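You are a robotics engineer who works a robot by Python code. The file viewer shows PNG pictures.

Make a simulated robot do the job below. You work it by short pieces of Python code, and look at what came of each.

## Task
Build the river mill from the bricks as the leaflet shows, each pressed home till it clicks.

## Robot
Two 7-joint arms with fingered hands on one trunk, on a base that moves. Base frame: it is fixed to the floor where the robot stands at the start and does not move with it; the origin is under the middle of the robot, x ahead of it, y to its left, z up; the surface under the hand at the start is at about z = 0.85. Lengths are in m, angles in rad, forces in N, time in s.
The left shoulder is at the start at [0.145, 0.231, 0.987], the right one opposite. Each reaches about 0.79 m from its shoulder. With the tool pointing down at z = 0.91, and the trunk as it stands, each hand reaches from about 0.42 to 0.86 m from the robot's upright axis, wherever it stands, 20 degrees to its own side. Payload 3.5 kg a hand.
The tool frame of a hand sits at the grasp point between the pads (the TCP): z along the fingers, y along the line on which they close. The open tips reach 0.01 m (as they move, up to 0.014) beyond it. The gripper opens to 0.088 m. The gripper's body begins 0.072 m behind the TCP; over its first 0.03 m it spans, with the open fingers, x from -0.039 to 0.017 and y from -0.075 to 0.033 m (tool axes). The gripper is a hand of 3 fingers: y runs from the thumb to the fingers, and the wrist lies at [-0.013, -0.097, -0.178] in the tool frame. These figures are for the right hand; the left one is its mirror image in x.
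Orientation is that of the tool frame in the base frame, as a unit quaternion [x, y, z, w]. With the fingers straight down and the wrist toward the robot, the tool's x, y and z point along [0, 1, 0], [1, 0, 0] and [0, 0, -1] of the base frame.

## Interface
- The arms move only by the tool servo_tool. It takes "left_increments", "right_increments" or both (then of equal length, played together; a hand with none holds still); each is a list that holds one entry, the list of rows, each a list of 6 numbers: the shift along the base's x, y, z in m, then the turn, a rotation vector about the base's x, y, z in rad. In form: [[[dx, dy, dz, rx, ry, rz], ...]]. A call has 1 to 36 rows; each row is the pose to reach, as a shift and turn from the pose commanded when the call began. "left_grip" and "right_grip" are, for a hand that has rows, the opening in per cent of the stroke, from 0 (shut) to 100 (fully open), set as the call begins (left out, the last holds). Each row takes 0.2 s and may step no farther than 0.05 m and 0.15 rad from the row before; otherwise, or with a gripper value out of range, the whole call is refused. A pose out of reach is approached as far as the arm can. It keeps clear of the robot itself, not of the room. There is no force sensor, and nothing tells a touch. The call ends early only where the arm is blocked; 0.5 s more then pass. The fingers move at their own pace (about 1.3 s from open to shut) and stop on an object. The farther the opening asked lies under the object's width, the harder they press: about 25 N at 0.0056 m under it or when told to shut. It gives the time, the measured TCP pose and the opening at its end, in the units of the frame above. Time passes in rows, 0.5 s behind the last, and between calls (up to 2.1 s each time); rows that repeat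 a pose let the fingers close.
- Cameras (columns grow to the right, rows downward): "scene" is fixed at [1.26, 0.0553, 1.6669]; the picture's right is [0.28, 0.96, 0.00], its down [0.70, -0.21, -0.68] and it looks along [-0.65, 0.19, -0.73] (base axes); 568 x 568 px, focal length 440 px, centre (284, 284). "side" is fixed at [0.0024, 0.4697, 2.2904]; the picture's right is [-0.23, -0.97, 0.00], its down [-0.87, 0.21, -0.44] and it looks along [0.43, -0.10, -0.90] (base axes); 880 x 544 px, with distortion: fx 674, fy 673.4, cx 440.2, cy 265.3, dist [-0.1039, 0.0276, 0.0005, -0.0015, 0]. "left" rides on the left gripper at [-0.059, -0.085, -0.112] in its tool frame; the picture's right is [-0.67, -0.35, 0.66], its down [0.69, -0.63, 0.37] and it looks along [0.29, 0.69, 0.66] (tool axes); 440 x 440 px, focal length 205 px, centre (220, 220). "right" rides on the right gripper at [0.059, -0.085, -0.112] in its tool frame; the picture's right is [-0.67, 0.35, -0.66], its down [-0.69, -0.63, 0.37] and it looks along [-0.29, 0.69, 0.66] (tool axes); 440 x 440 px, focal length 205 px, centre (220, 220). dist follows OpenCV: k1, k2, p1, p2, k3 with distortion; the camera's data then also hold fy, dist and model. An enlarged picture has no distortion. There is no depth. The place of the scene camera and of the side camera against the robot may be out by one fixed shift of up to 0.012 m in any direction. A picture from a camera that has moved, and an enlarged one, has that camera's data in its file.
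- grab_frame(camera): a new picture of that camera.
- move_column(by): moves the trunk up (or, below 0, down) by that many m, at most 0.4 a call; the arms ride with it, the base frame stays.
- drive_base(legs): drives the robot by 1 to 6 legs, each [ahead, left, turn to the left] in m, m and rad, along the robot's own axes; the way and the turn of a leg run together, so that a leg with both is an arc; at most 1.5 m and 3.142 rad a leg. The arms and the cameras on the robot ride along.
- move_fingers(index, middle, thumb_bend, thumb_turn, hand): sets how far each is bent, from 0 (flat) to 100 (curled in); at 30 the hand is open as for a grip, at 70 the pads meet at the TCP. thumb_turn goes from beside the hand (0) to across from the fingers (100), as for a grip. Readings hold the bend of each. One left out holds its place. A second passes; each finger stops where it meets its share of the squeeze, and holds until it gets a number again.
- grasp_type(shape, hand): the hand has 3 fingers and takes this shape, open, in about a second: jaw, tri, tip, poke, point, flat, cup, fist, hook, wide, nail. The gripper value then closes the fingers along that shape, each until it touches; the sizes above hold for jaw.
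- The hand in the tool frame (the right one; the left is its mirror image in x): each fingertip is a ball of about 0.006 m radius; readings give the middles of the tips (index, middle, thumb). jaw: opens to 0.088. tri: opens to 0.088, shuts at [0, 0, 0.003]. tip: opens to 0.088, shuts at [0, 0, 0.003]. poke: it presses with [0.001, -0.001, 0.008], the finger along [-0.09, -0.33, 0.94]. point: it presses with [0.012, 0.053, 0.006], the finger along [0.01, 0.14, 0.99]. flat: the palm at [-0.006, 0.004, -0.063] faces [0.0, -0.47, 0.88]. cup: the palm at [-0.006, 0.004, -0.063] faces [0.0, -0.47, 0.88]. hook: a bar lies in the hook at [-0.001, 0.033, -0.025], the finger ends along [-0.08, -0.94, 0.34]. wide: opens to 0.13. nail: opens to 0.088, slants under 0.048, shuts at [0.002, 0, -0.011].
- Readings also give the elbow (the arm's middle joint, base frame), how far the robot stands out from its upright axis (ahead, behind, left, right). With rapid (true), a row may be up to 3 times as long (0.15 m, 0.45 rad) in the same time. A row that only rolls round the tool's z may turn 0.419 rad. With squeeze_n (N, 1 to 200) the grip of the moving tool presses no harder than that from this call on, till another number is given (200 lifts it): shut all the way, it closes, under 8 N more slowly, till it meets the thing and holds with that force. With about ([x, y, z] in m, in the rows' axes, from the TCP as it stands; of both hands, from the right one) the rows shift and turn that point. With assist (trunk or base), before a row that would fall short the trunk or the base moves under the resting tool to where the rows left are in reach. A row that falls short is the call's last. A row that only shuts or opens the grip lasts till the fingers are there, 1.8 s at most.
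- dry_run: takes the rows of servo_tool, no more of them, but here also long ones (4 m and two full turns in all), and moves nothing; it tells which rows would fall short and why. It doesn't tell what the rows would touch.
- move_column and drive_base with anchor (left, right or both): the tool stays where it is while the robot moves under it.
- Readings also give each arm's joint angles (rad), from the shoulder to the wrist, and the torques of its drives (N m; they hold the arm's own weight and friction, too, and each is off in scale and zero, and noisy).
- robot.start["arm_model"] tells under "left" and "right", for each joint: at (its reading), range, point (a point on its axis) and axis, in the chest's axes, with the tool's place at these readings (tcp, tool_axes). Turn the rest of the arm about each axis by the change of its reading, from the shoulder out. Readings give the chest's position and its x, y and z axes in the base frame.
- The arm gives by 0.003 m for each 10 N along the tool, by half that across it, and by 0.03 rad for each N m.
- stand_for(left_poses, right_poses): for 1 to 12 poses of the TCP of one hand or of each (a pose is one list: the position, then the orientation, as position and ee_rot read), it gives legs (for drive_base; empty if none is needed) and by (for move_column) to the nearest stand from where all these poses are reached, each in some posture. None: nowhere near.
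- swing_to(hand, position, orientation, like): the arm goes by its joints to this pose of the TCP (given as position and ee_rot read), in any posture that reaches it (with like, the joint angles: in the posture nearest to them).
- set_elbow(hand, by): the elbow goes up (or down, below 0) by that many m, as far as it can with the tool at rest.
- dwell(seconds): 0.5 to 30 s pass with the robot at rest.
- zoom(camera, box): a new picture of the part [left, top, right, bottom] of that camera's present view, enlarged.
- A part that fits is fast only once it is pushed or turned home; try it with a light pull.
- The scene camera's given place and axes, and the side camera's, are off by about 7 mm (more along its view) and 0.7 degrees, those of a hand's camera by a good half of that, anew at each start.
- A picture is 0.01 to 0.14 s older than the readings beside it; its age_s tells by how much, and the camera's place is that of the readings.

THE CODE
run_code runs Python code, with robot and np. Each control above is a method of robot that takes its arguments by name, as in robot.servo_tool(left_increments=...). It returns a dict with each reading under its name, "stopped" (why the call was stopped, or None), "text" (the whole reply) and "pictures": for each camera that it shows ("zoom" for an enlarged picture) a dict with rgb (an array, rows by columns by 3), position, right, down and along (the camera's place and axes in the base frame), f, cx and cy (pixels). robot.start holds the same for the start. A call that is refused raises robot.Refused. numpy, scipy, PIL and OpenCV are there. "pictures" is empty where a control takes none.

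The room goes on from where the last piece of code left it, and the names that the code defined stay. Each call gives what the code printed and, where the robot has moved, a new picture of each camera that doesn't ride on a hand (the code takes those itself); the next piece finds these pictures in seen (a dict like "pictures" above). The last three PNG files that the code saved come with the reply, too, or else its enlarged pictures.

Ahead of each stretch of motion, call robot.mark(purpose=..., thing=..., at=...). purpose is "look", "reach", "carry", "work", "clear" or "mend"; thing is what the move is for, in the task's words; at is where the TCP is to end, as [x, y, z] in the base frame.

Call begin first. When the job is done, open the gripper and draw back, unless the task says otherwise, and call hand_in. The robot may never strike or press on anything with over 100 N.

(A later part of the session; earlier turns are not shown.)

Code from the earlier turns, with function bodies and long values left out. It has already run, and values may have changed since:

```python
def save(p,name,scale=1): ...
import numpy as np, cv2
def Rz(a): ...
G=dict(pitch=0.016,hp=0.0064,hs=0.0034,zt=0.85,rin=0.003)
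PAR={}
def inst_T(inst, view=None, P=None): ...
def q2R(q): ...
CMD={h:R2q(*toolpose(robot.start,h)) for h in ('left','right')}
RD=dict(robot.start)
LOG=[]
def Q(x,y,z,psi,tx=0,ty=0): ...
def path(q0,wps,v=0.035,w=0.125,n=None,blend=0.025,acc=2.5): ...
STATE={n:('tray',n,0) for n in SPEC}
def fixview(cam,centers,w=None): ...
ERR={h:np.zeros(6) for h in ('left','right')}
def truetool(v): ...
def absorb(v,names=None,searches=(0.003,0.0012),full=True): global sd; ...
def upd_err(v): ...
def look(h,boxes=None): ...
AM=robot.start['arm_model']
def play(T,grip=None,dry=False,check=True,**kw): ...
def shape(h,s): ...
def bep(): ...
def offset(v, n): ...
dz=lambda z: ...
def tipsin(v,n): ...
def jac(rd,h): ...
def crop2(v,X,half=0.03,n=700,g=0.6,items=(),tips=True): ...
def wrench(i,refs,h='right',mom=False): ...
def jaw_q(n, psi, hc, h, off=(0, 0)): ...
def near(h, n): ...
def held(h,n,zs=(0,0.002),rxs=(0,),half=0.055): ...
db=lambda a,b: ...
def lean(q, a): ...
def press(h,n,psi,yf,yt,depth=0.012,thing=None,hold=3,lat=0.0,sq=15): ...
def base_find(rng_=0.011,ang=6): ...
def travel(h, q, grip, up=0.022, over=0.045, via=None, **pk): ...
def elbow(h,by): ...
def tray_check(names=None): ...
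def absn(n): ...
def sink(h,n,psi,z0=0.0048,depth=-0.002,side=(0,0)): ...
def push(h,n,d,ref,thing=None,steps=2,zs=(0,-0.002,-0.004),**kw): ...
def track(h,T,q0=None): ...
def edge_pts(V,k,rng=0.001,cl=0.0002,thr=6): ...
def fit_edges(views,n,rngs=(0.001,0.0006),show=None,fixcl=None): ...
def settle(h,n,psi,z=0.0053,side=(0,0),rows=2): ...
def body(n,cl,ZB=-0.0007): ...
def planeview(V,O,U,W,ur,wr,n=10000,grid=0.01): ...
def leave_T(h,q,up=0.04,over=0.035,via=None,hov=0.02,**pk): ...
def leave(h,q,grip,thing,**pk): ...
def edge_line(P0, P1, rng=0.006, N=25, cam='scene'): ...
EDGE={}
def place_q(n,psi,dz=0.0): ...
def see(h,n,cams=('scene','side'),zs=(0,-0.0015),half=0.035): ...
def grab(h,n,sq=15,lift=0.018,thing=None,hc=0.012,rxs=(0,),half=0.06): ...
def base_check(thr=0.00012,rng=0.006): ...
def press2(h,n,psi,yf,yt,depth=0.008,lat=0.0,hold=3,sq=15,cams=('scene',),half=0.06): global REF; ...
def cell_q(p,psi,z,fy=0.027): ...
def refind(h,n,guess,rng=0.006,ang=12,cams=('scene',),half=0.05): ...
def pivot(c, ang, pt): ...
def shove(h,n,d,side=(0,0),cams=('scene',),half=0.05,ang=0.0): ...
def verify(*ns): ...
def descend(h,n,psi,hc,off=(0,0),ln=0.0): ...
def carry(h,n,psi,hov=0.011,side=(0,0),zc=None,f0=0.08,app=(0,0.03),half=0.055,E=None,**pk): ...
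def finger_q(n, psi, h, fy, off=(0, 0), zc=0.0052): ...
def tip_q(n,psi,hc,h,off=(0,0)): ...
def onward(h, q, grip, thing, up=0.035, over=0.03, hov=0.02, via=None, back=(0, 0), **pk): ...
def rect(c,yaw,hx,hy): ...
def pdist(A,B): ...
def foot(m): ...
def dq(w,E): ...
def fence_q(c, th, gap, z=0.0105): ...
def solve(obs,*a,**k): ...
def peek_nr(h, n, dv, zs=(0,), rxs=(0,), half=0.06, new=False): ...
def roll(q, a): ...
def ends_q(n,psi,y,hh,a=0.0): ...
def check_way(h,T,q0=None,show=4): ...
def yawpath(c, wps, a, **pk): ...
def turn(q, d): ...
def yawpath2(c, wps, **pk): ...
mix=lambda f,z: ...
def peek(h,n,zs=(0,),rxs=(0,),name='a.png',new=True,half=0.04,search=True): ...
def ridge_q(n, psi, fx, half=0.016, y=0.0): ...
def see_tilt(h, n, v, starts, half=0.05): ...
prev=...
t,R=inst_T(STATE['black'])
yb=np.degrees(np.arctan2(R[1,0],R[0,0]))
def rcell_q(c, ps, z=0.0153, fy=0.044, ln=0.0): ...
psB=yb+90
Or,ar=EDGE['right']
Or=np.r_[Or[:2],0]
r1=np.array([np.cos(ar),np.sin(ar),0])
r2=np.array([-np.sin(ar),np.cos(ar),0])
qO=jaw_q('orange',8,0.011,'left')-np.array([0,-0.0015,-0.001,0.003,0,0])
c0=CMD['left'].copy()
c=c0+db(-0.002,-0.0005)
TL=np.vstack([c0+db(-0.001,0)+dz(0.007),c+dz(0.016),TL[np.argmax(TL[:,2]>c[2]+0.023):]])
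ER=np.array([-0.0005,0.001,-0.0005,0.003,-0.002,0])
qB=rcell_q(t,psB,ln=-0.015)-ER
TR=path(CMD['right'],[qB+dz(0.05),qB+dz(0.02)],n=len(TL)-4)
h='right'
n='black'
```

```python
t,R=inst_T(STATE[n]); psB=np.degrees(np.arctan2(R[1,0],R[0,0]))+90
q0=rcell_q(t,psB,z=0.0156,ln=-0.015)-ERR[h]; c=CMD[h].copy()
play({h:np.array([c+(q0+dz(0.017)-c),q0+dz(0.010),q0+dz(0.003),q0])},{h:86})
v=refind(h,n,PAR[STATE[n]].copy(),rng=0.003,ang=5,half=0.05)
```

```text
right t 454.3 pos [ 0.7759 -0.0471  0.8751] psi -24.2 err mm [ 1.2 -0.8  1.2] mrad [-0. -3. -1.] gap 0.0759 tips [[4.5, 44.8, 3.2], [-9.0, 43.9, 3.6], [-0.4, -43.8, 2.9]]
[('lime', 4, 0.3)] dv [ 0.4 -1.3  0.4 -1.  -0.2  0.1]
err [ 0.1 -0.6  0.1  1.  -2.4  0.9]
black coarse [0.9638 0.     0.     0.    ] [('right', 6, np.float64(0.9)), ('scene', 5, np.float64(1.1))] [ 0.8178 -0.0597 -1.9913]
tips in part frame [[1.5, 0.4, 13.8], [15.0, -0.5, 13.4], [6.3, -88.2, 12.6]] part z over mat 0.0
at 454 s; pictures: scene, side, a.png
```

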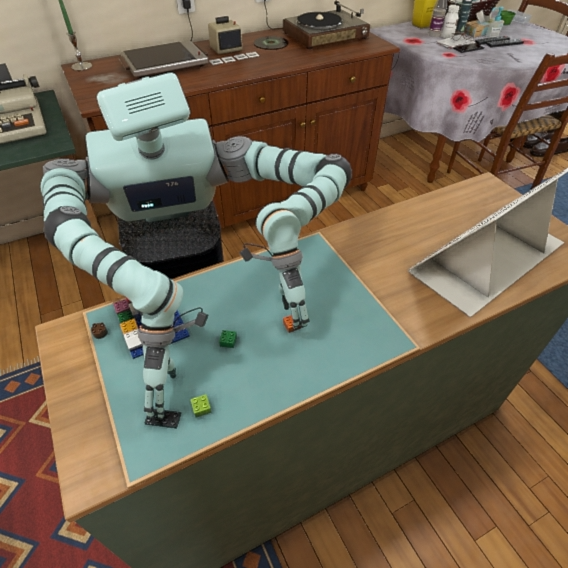

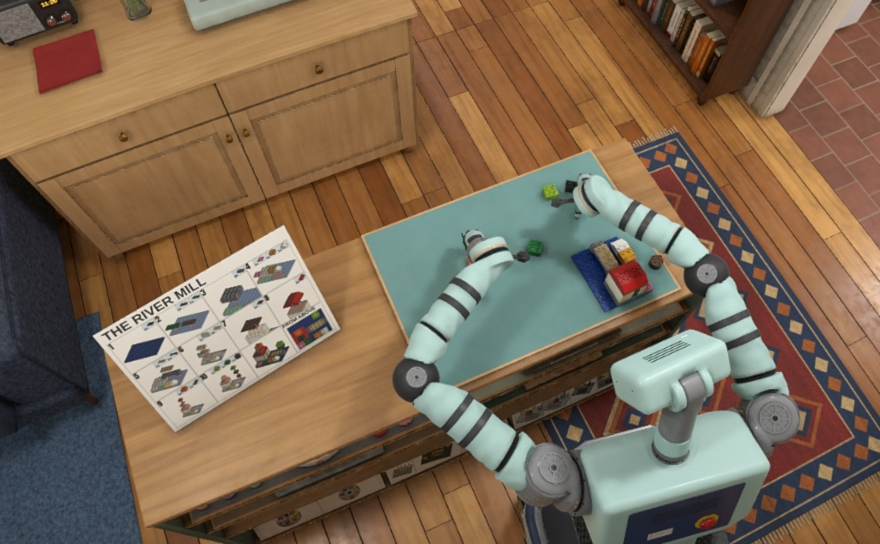

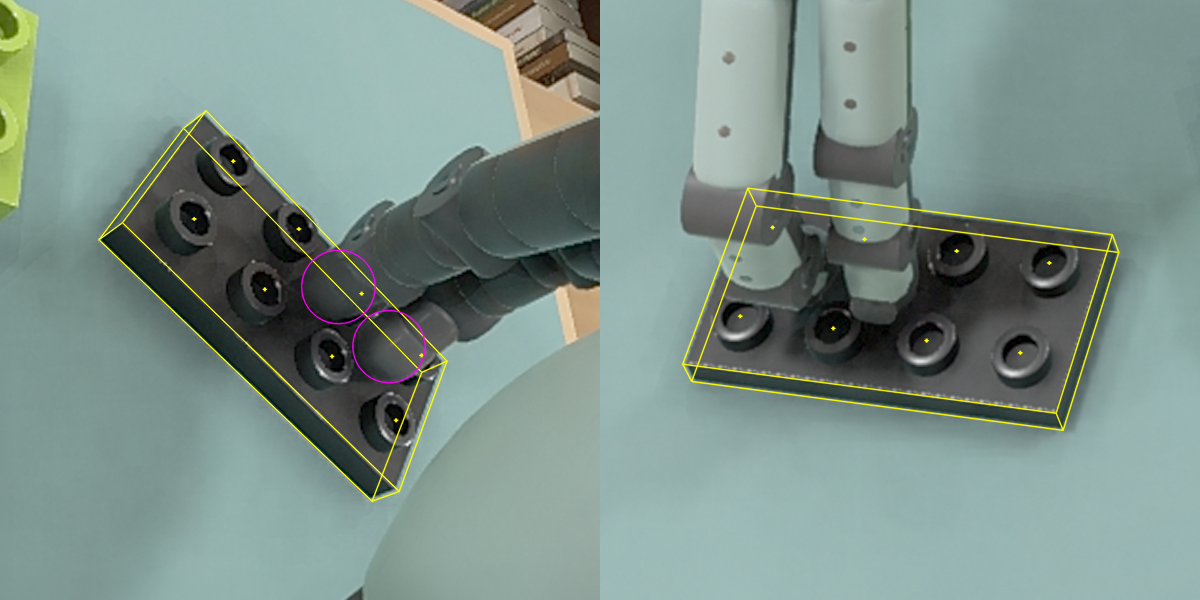

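```python
fin=Or+r1*0.112+r2*0.008; psR=np.degrees(ar); print(fin)
E2=np.array([-0.0003,0.0003,-0.0002,0.004,-0.004,0.0]); W=[(t+(fin+[0,0,t[2]]-t)*f,psB+(psR+4-psB)*min(1,f*1.15),f) for f in (0.25,0.5,0.75,1.0)]
wp=[rcell_q(c_,ps,z=0.0158,ln=-0.01)-(ERR[h]+(E2-ERR[h])*f) for c_,ps,f in W]
Td=path(CMD[h],wp,v=0.016,w=0.09,blend=0.01); tr=check_way(h,Td,show=30)
robot.mark(purpose='carry',thing='black 2x4 plate',at=[float(x) for x in wp[-1][:3]])
play({h:Td})
v=refind(h,n,[fin[0],fin[1]+0.001,np.radians(psR-90)],rng=0.007,ang=12,half=0.05)
t,R=inst_T(STATE[n]); print('inside',((t-Or)@r2*1e3).round(1),'yaw',np.degrees(np.arctan2(R[1,0],R[0,0]))+90-psR)
```

```text
[ 0.76876879 -0.15428178  0.        ]
rows 11 elbow min 1.051 margin (np.float64(0.14), np.int64(7))
   0 [ 0.77 -0.05  0.87 -0.01 -0.01 -0.4 ] [ 2.19  0.4  -1.73  0.66 -2.12  1.46 -2.37] [ 0.44 -0.18  1.05]
   10 [ 0.73 -0.17  0.87 -0.   -0.01  0.25] [ 2.07  1.05 -1.57  1.34 -1.91  1.09 -2.86] [ 0.4  -0.37  1.06]
right t 456.8 pos [ 0.7285 -0.1745  0.8736] psi 14.1 err mm [ 0.5 -3.   0.3] mrad [ 5. -2. -9.] gap 0.0742 tips [[5.1, 43.9, 3.5], [-9.0, 43.9, 3.6], [-0.1, -44.3, 1.4]]
[('base', 1, 0.0), ('lime', 4, 0.4)] dv [ 0.3 -0.1 -0.5 -0.8  0.1 -0. ]
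err [-1.6 -1.5 -0.7  5.9 -1.8 -6.5]
black coarse [ 0.3789  0.0018 -0.0006 -0.0524] [('scene', 3, np.float64(2.1))] [ 0.7685 -0.1553 -1.4523]
tips in part frame [[1.9, -1.0, 11.8], [15.8, 0.8, 11.6], [18.4, -87.8, 13.1]] part z over mat 0.0
inside 7.0 yaw -3.7592085602278065
at 457 s; pictures: scene, side, a.png
```

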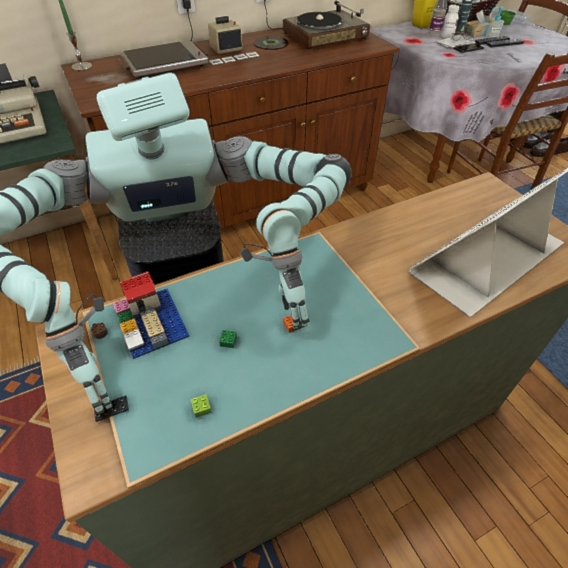

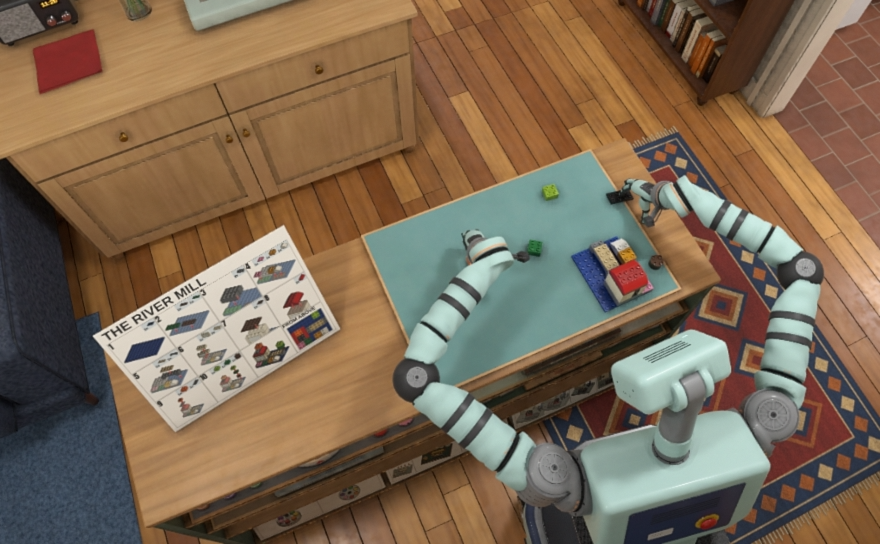

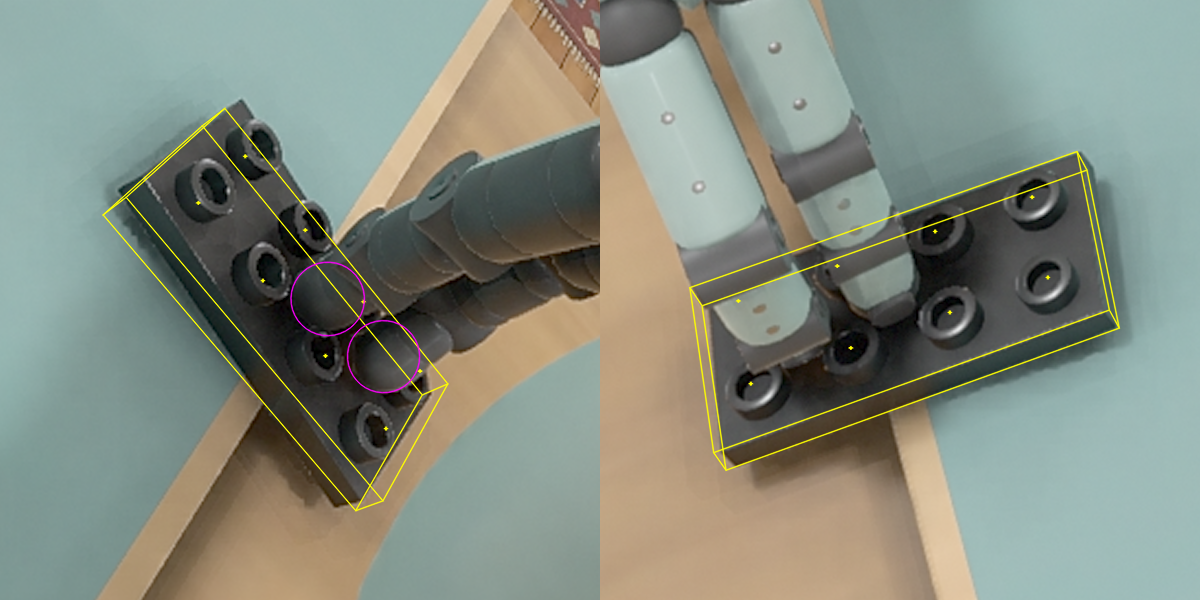

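```python
OFF=(0.0187,0); q=jaw_q(n,10,0.0025,h,OFF)-ERR[h]; c0=CMD[h].copy()
robot.mark(purpose='reach',thing='black 2x4 plate',at=[float(x) for x in q[:3]])
c1=c0+dz(0.012); T=path(c1,[c1+(q+dz(0.025)-c1)*0.25+dz(0.003),q+dz(0.025),q+dz(0.016)],v=0.02,blend=0.01,acc=1.5)
play({h:np.array([c0+dz(0.004),c1])}); play({h:T},{h:48})
v=refind(h,n,PAR[STATE[n]].copy(),rng=0.006,ang=10,half=0.05)
t,R=inst_T(STATE[n]); print('inside',((t-Or)@r2*1e3).round(1),'yaw',np.degrees(np.arctan2(R[1,0],R[0,0]))+90-psR)
verify('red2','red1','big')
```

```text
right t 457.8 pos [ 0.7282 -0.1724  0.8856] psi 14.1 err mm [ 0.2 -0.9  0.3] mrad [ 4. -1. -9.] gap 0.0742 tips [[5.1, 43.9, 3.5], [-9.0, 43.9, 3.6], [-0.1, -44.3, 1.4]]
right t 459.2 pos [ 0.7722 -0.1734  0.8795] psi 7.2 err mm [ 0.  -2.  -0.4] mrad [ 6. -7.  1.] gap 0.0423 tips [[4.7, 26.7, 2.9], [-8.8, 29.6, 3.9], [0.4, -26.9, 3.3]]
[('lime', 4, 0.2)] dv [-0.6  0.3 -0.8 -0.7  0.6  1. ]
err [-0.5 -1.  -1.3  7.6 -4.2  1.1]
black coarse [ 1.1773e+00 -9.0000e-04  3.0000e-04 -5.2400e-02] [('right', 7, np.float64(0.5)), ('scene', 6, np.float64(0.4))] [ 0.7686 -0.1544 -1.5027]
tips in part frame [[11.9, 28.2, 18.0], [25.2, 31.9, 17.0], [19.3, -25.1, 17.5]] part z over mat 0.0
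inside 7.9 yaw -6.647982209751534
base moved mm [0.05 0.03] deg -0.01 n 69 res 0.3 same
red2 seat: z -0.12 +- 0.06 lean [ 0.22 -0.09] res [0.2 0.1 0.5 0.4 0.5 0.3 0.5 0.3]
red1 seat: z -0.11 +- 0.06 lean [0.   0.18] res [0.5 0.2 0.2 0.3 0.2 0.  0.1 0.2]
big seat: z 3.62 +- 0.11 lean [-0.75  1.13] res [3.6 0.8 4.3 8.2 3.9 0.8 5.8 8.8]
at 459 s; pictures: scene, side, a.png
```

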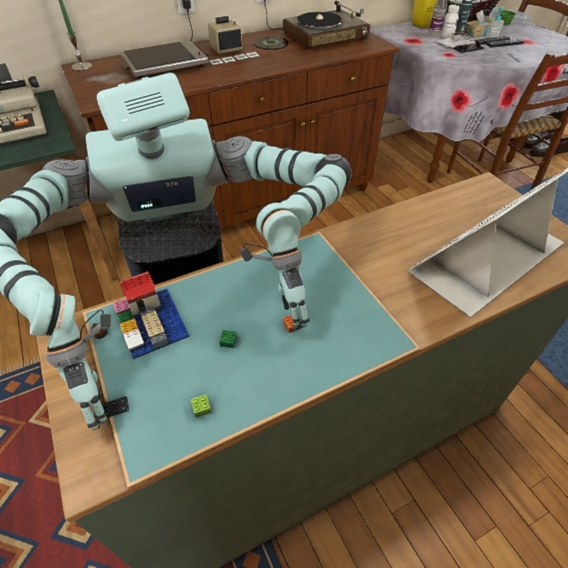

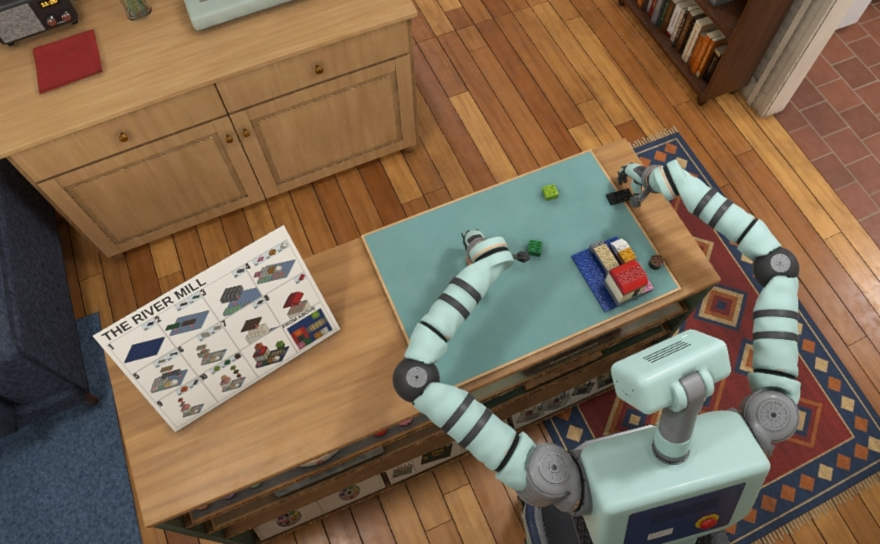

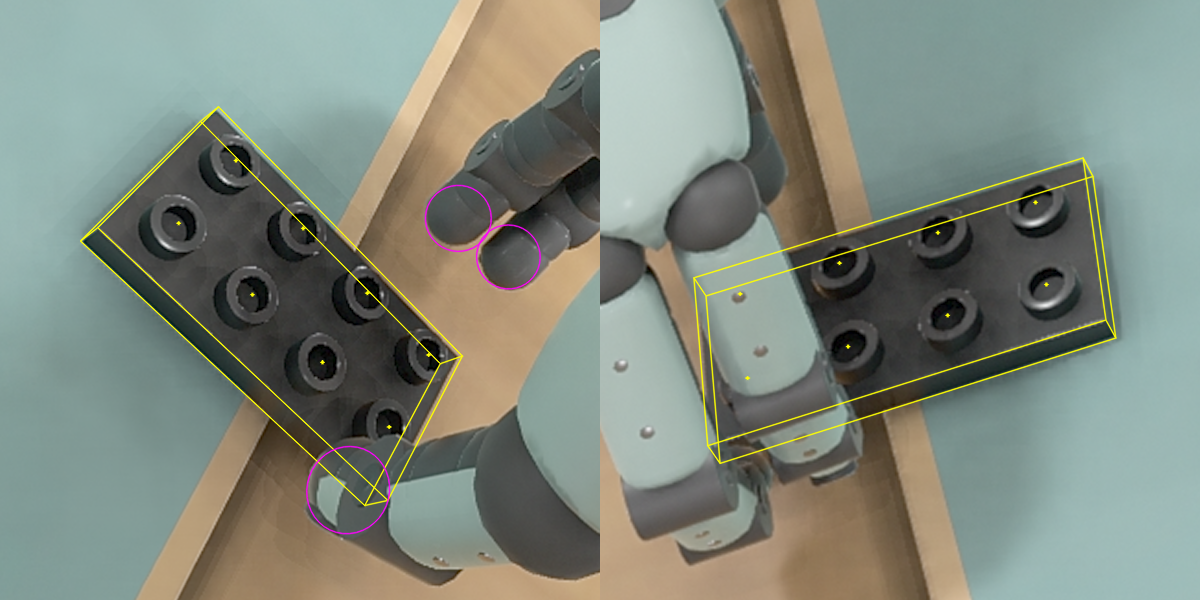

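```python
OFF=(0.018,0); descend(h,n,4,0.0026,OFF)
v=look(h); absorb(v,[m for m in STATE if STATE[m][0] not in('hand','free') and m!='big'],full=False); print('err',(upd_err(v)*1e3).round(1)); tipsin(v,n); DV0=PAR[('dv',v['id'])].copy()
tp,tR=truetool(v); print('outside edge',(-((tp+v['tips']@tR.T)-Or)@r2*1e3).round(1))
t,R=inst_T(STATE[n]); V=fixview('side',[t]); save(np.hstack([crop2(v,t+[0,0,0.005],0.05,600,items=[STATE[n]]),crop2(V,t+[0,0,0.005],0.05,600,items=[STATE[n]])]),'a.png')
```

```text
right t 460.1 pos [ 0.7711 -0.1698  0.8647] psi 3.4 err mm [0.8 0.6 0. ] mrad [ 6. -8. -8.] gap 0.0418 tips [[4.7, 26.7, 2.9], [-8.8, 26.8, 4.4], [0.4, -26.9, 3.3]]
[('black', 8, 0.3), ('lime', 2, 0.6)] dv [ 0.4  0.5  0.1 -0.6  0.1 -0.7]
err [-0.4 -0.7 -1.4  5.6 -5.  -7.5]
tips in part frame [[12.2, 26.9, 2.7], [25.7, 26.9, 1.2], [16.1, -26.8, 2.2]] part z over mat 0.0
outside edge [ 7.3 20.8  5. ]
at 460 s; pictures: scene, side, a.png
```

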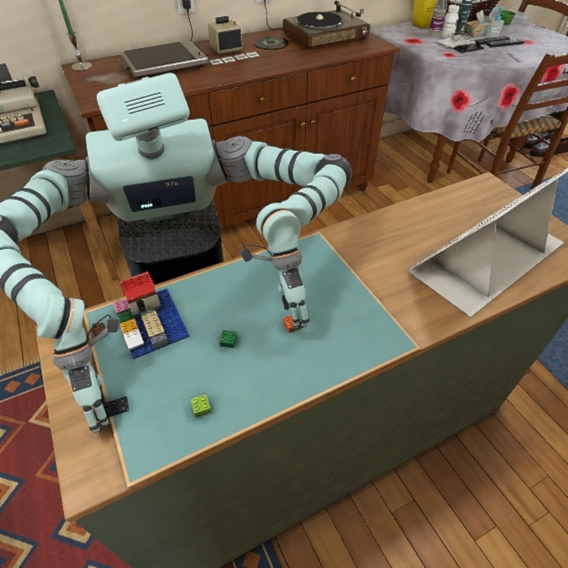

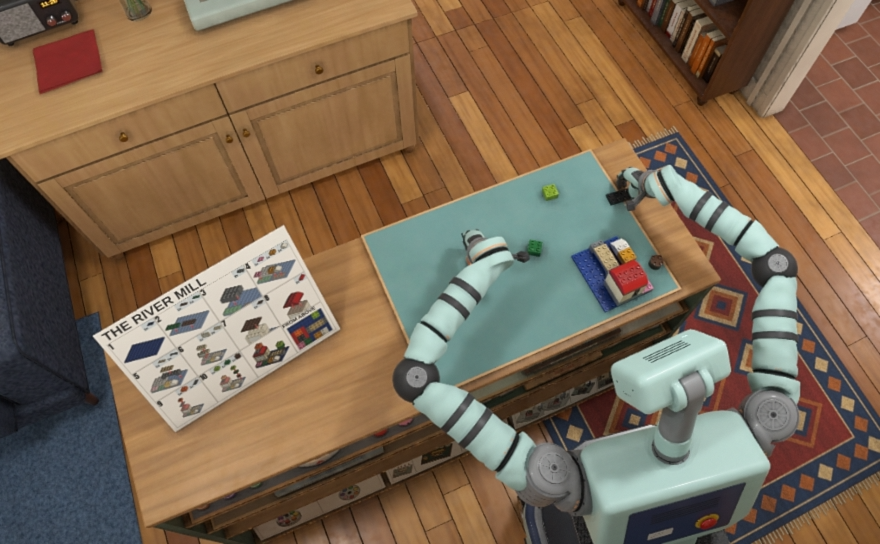

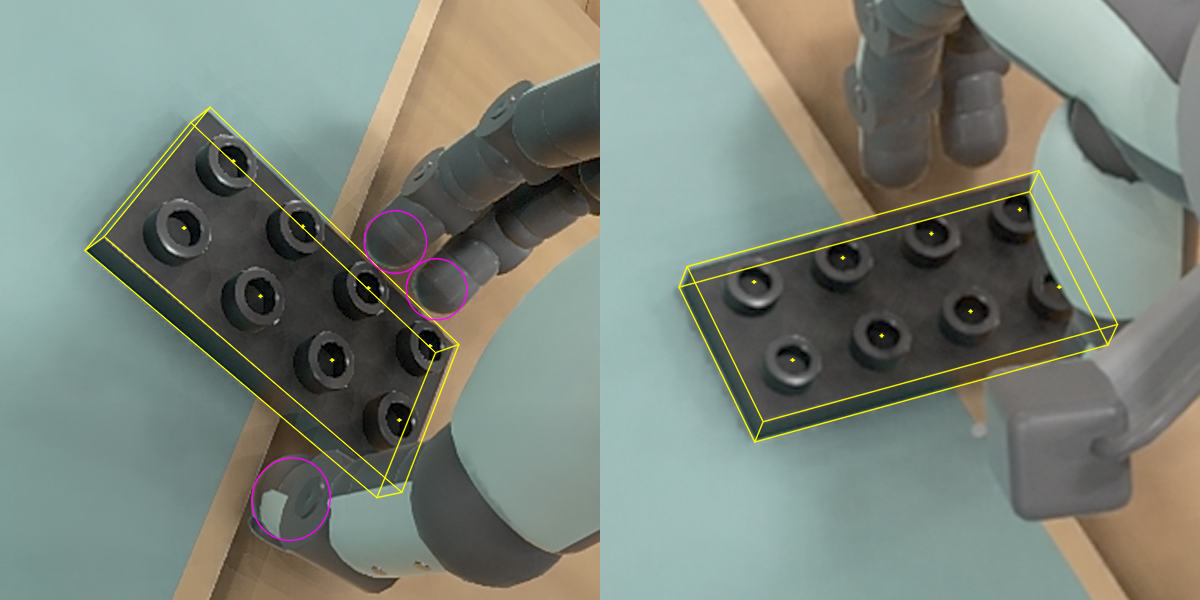

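```python
_absn0=absn
def absn(n): return [m for m in _absn0(n) if m not in('big',)]
CAMS=('scene',)
v=grab(h,n,8,0.018,'black 2x4 plate',hc=0.0026,half=0.05)
```

```text
right t 461.2 pos [ 0.771  -0.1699  0.8651] psi 3.5 err mm [0.7 0.5 0.4] mrad [ 5. -7. -6.] gap 0.0289 tips [[5.2, 19.1, 2.9], [-8.9, 19.0, 2.7], [0.1, -21.0, 2.2]]
[('lime', 2, 0.2)] dv [ 0.2  0.2  0.1  0.1 -0.   0.1]
right t 462.2 pos [ 0.7709 -0.1709  0.8831] psi 3.5 err mm [ 0.6 -0.5  0.4] mrad [ 5. -7. -6.] gap 0.0254 tips [[3.9, 19.2, 3.3], [-10.4, 18.1, 4.2], [-0.2, -20.4, 3.4]]
[('lime', 4, 0.2)] dv [-0.3  0.6 -0.2 -0.1  0.3  0.2]
err [-0.1 -0.4 -1.2  6.8 -4.4 -4.8]
search [ 1.0771  0.      0.     -0.0349] [0 0 0 0 0 0]
black in hand [('right', 7, 1.4), ('scene', 6, 1.5)] t [17.08 -0.3   5.71] rot deg [ 0.6  -1.02  2.27] sd [0.03 0.05 0.04] [0.26 0.14 0.09]
black edges [78, 83] inl 167/194 shift [ 0.1  -0.01 -0.08 -0.5   4.39  0.07] sd [0.03 0.03 0.04 3.04 2.02 1.68] cl 0.44
tips in part frame [[12.7, 19.9, 2.4], [27.0, 19.3, 1.3], [18.1, -19.5, 1.8]] part z over mat 18.1
at 462 s; pictures: scene, side, a.png
```

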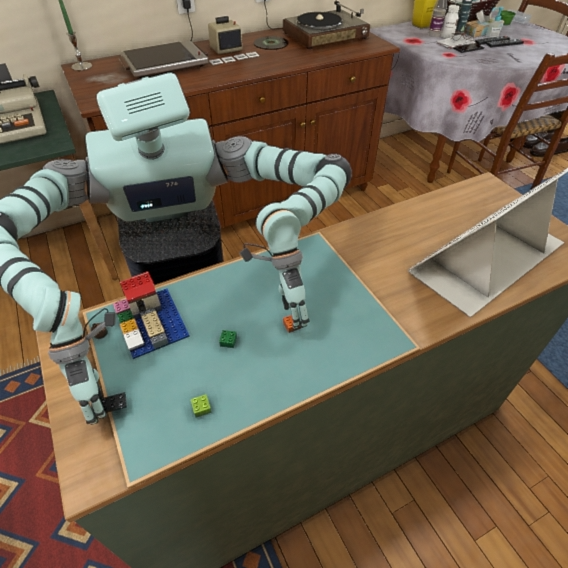

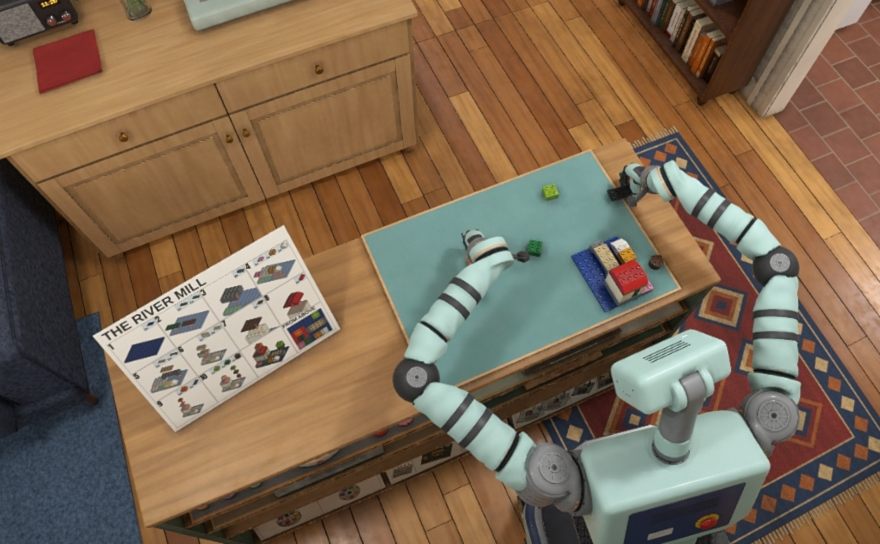

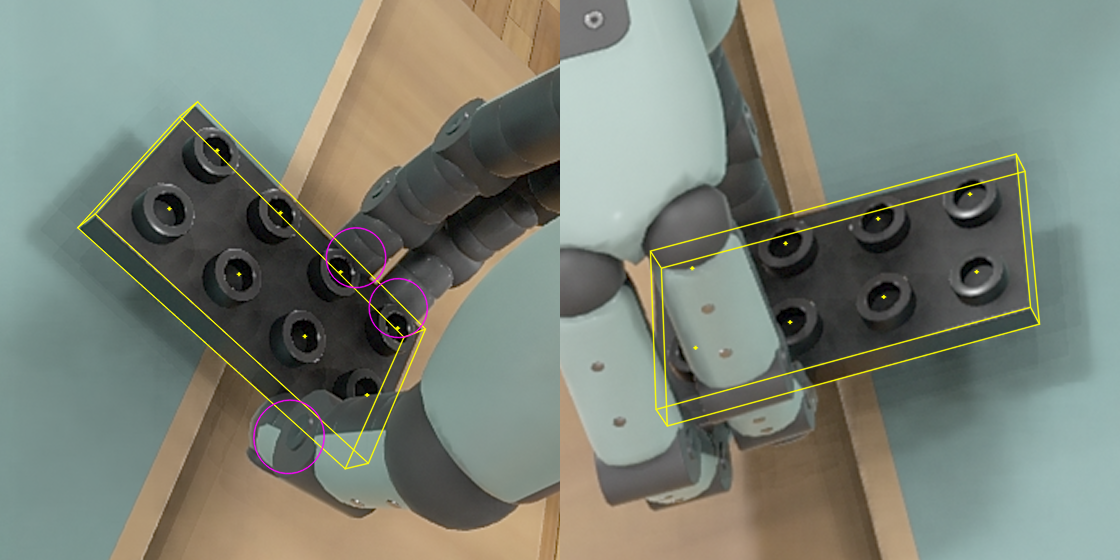

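```python
E=np.array([-0.001,0.0005,-0.0004,0.007,-0.005,0.0]); q=place_q(n,11,0.013)-E; c=CMD[h].copy(); print(q)
a_=c+(q-c)*0.1; a_[2]=c[2]+0.028; b_=q+db(0.055,-0.01)+dz(0.006)
T=path(c,[a_,b_,q+dz(0.005),q],blend=0.015,v=0.03,acc=3); tr=check_way(h,T); play({h:T},dry=True)
```

```text
[ 0.53006313 -0.08806761  0.96629021  0.00707454 -0.00347302  0.23421943]
rows 13 elbow min 1.065 margin (np.float64(0.19), np.int64(7))
   0 [ 0.77 -0.17  0.89 -0.01  0.    0.07] [ 2.12  0.89 -1.62  1.08 -1.93  1.18 -2.81] [ 0.42 -0.33  1.07]
   4 [ 0.69 -0.14  0.93 -0.    0.    0.14] [ 2.26  1.05 -1.62  1.48 -1.99  1.28 -2.64] [ 0.39 -0.36  1.11]
   8 [ 0.59 -0.09  0.97  0.01 -0.    0.23] [ 2.4   1.14 -1.58  1.83 -2.01  1.4  -2.49] [ 0.36 -0.38  1.14]
   12 [ 0.53 -0.09  0.97  0.01 -0.    0.23] [ 2.45  1.22 -1.56  2.08 -2.04  1.46 -2.35] [ 0.34 -0.4   1.15]
   12 [ 0.53 -0.09  0.97  0.01 -0.    0.23] [ 2.45  1.22 -1.56  2.08 -2.04  1.46 -2.35] [ 0.34 -0.4   1.15]
DRY 13 ok
at 462 s; pictures: scene, side
```

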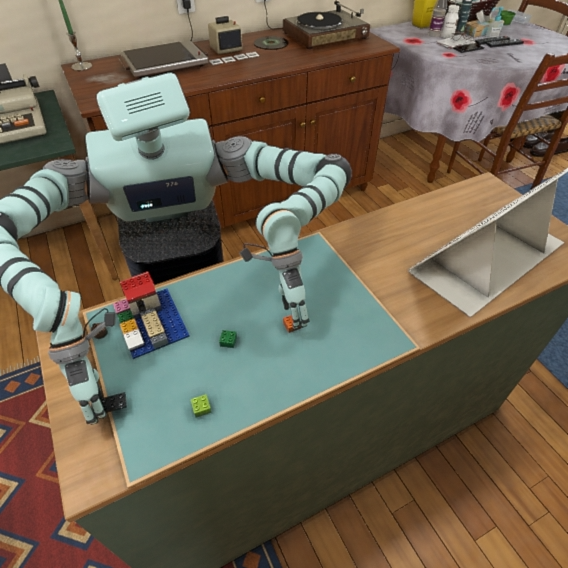

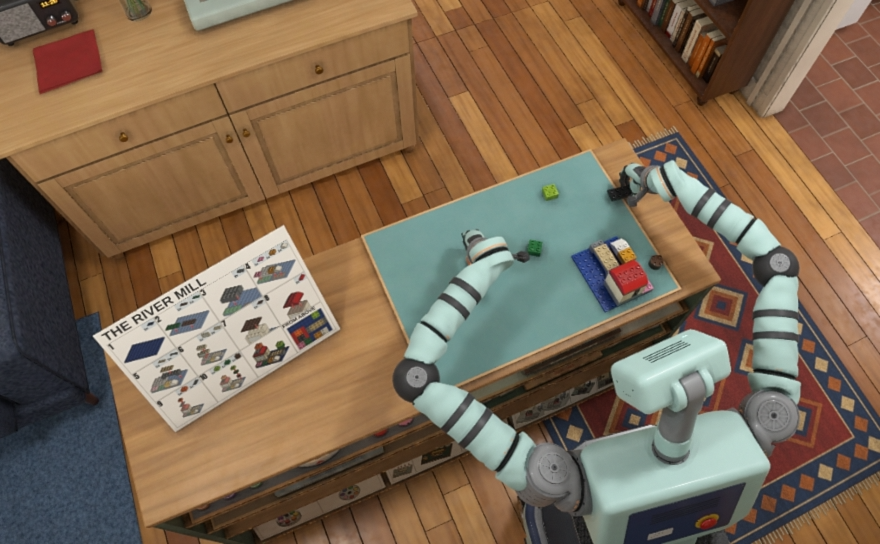

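```python
CAMS=('scene','side')
play({h:T}); base_check(); v,o=held(h,n,half=0.05)
```

```text
right t 465.3 pos [ 0.5286 -0.0879  0.9649] psi 13.0 err mm [-1.5  0.2 -1.4] mrad [ 9. -2. -8.] gap 0.0269 tips [[3.9, 19.2, 3.3], [-10.4, 18.1, 4.2], [0.3, -21.3, 2.0]]
base moved mm [0.03 0.04] deg -0.03 n 60 res 0.3 same
[('base', 21, 0.7), ('pink', 1, 2.2), ('arch', 2, 0.6), ('tan', 4, 0.4), ('orange', 3, 1.2), ('lime', 3, 0.6), ('green', 4, 0.9)] dv [ 0.3  1.3 -0.9 -0.1 -1.9  0.5]
err [-1.4 -0.5 -1.4  8.5 -1.8 -6.4]
search [1.4386e+00 3.0000e-04 3.0000e-04 0.0000e+00] [0 0 0 0 0 0]
black in hand [('right', 6, 1.5), ('scene', 4, 1.0), ('side', 6, 1.6)] t [16.93 -0.25  5.74] rot deg [ 1.66 -0.96  1.87] sd [0.04 0.06 0.06] [0.25 0.18 0.11]
black edges [72, 60, 91] inl 243/264 shift [ 0.02  0.06  0.05 -1.81  2.2  -1.68] sd [0.03 0.04 0.04 2.84 1.75 1.42] cl 0.32
tips in part frame [[12.6, 19.6, 2.9], [26.9, 18.9, 1.8], [17.2, -20.8, 3.0]] part z over mat 101.6
black off home: mm [-0.39 -1.12 11.84] yaw 0.13 lean deg [ 1.15 -0.05]
at 465 s; pictures: scene, side, a.png
```

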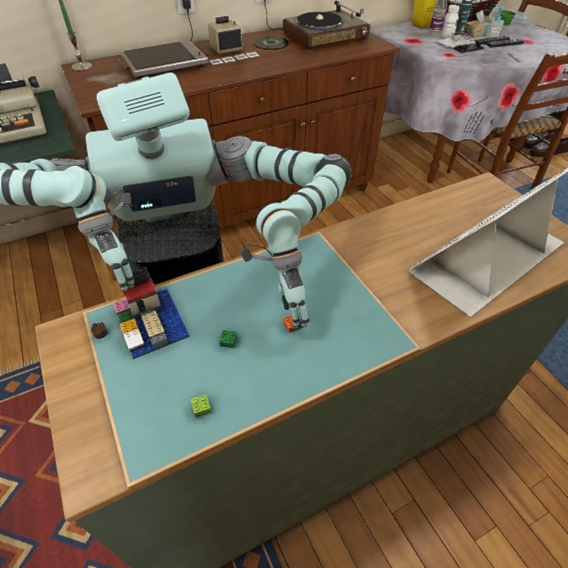

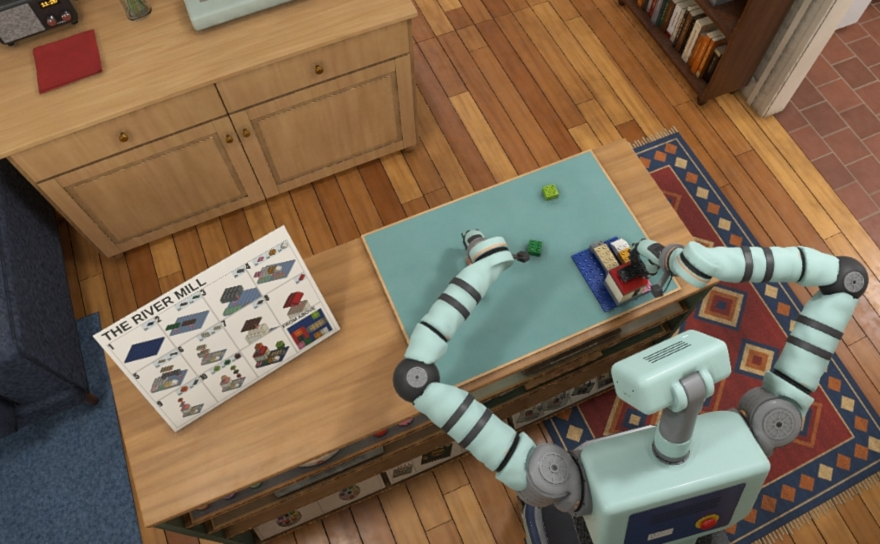

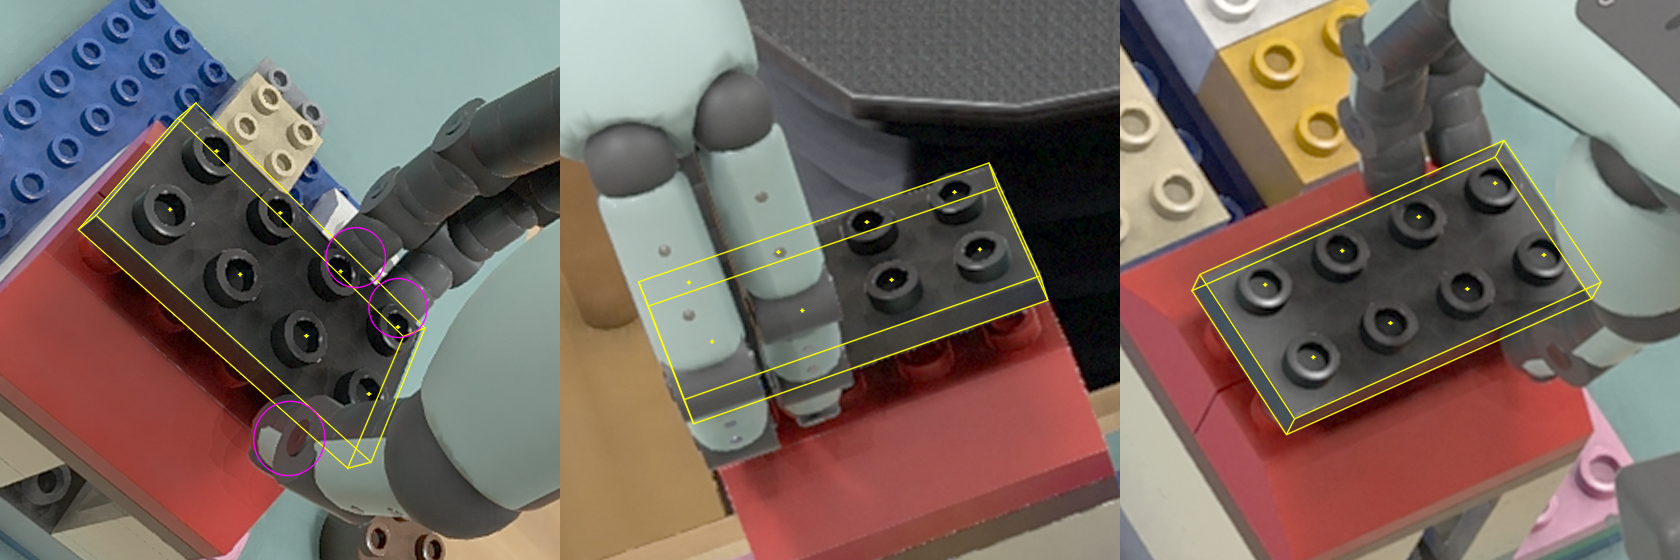

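```python
v,o=settle(h,n,11,z=0.0058)
```

```text
right t 466.2 pos [ 0.5292 -0.0885  0.9593] psi 13.1 err mm [-0.9 -1.6 -1. ] mrad [ 3. -8. -4.] gap 0.0282 tips [[5.7, 17.6, 3.5], [-10.4, 18.1, 4.2], [0.3, -21.3, 2.0]]
[('base', 22, 0.5), ('gray1', 1, 2.1), ('pink', 1, 1.9), ('arch', 2, 0.5), ('tan', 4, 0.6), ('orange', 3, 0.9), ('lime', 1, 0.3), ('green', 4, 0.7)] dv [-0.   0.9 -0.2 -0.3 -3.  -0.4]
err [-1.6 -0.4 -1.9  6.7 -7.  -3.3]
search [9.449e-01 6.000e-04 0.000e+00 0.000e+00] [0 0 0 0 0 0]
black in hand [('right', 6, 1.1), ('scene', 4, 1.2), ('side', 6, 2.0)] t [17.15 -0.64  4.9 ] rot deg [0.97 1.2  0.48] sd [0.04 0.06 0.06] [0.25 0.18 0.11]
black edges [85, 63, 91] inl 247/278 shift [ 0.03  0.01  0.03  4.32  3.83 -1.53] sd [0.03 0.05 0.04 3.18 1.92 1.55] cl 0.20
tips in part frame [[11.4, 18.2, 2.1], [27.6, 18.7, 1.9], [16.8, -20.7, 2.9]] part z over mat 95.9
black off home: mm [-0.69  0.36  6.11] yaw 1.61 lean deg [-0.56 -2.08]
at 466 s; pictures: scene, side, a.png
```

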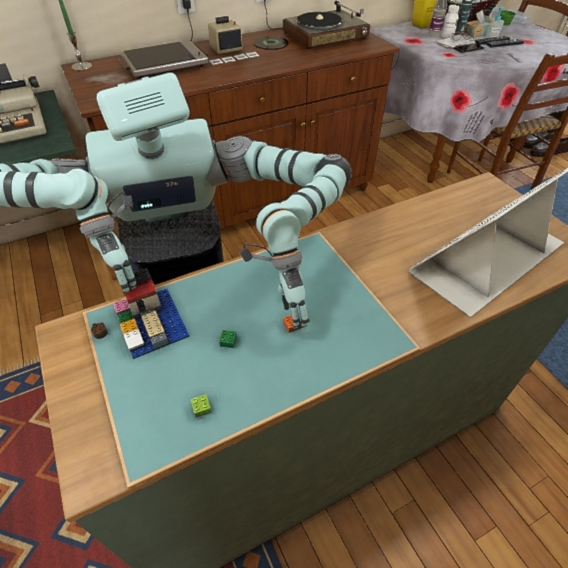

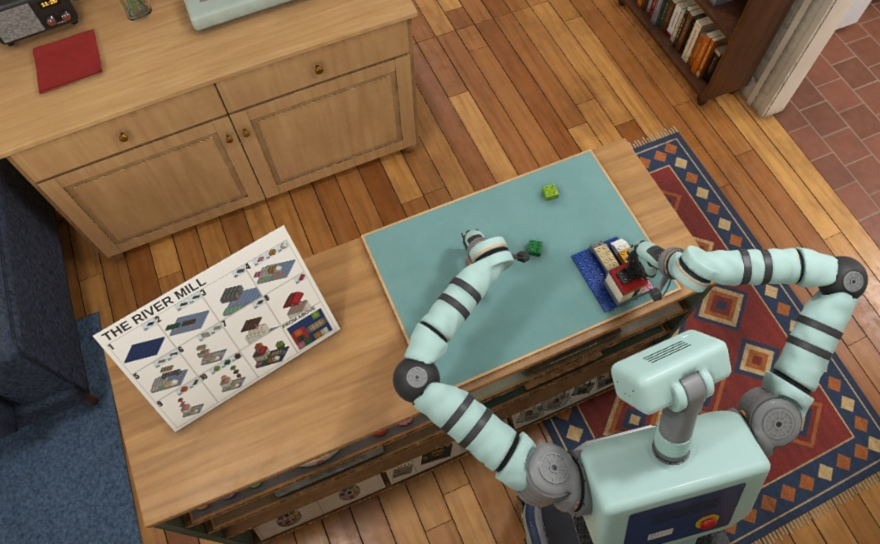

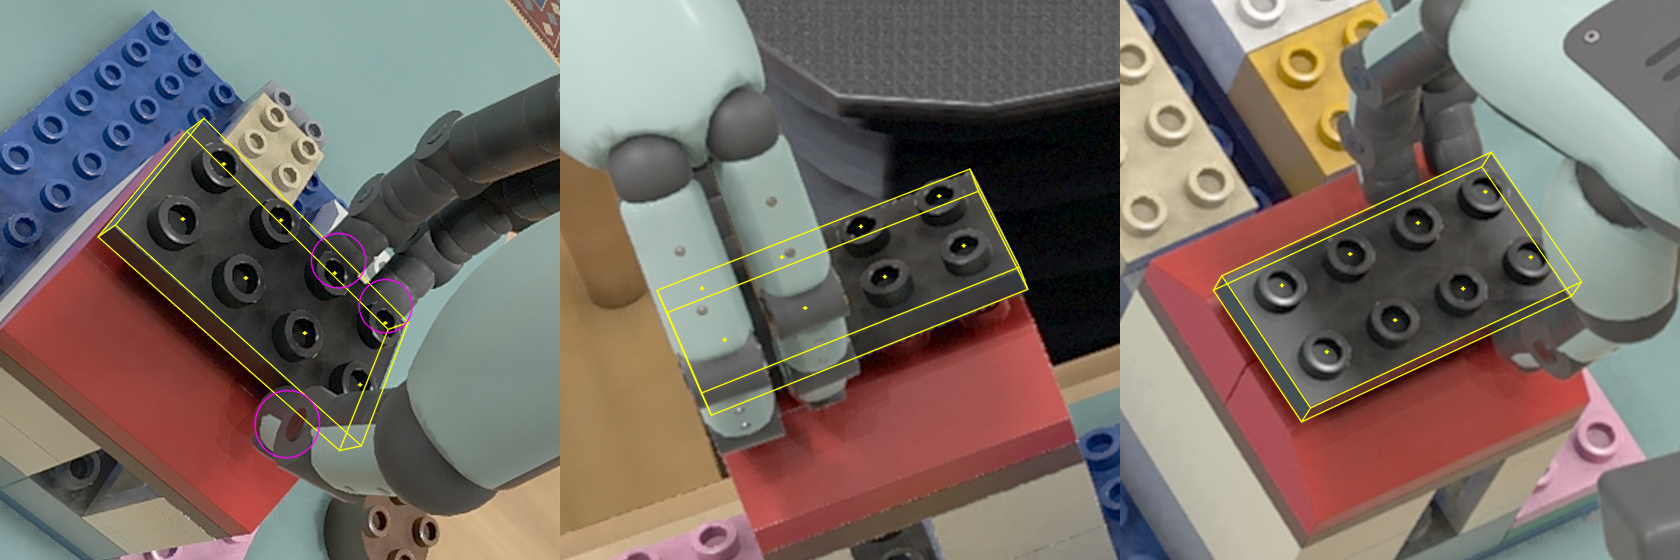

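```python
REF=len(LOG)-1
q=place_q(n,11,0)-ERR[h]; print(q-CMD[h])
play({h:np.array([q+dz(0.0056),q+dz(0.004),q+dz(0.0018)])})
print('force',wrench(len(LOG)-1,[REF],h)[0]); base_check(); v=peek(h,n,zs=(0,-0.002),new=False,half=0.05); o=offset(v,n)
```

```text
[ 0.00029913 -0.00013518 -0.00550263 -0.0382668   0.00286412 -0.0273329 ]
right t 467.0 pos [ 0.5297 -0.0881  0.9587] psi 11.6 err mm [-0.7 -1.   2.1] mrad [ 5. -7. -2.] gap 0.028 tips [[5.7, 17.6, 3.5], [-10.4, 18.1, 4.2], [0.3, -21.3, 2.0]]
force [ 0.1 -1.3 -1.2]
base moved mm [0.21 0.01] deg 0.02 n 60 res 0.3 NEW
[('base', 22, 0.4), ('pink', 1, 1.1), ('arch', 2, 0.4), ('tan', 4, 0.8), ('orange', 2, 0.7), ('lime', 1, 0.2), ('green', 4, 0.7)] dv [ 0.1 -0.5 -0.4 -0.2 -1.8  0. ]
err [-1.1 -0.7 -0.5  5.  -6.2 -2. ]
search [ 1.4173e+00  0.0000e+00 -3.0000e-04  0.0000e+00] [0 0 0 0 0 0]
black in hand [('right', 7, 1.1), ('scene', 4, 0.8), ('side', 6, 1.6)] t [17.31 -0.9   4.56] rot deg [1.21 1.75 0.37] sd [0.03 0.06 0.05] [0.24 0.14 0.09]
black edges [83, 60, 86] inl 240/270 shift [ 0.03 -0.   -0.02  6.32  2.55 -1.75] sd [0.03 0.04 0.04 3.13 1.96 1.42] cl 0.20
tips in part frame [[11.6, 18.4, 2.0], [27.7, 18.9, 1.8], [16.9, -20.5, 2.5]] part z over mat 93.4
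black off home: mm [-0.02 -0.17  3.61] yaw 0.17 lean deg [ 0.42 -0.39]
at 467 s; pictures: scene, side, a.png
```

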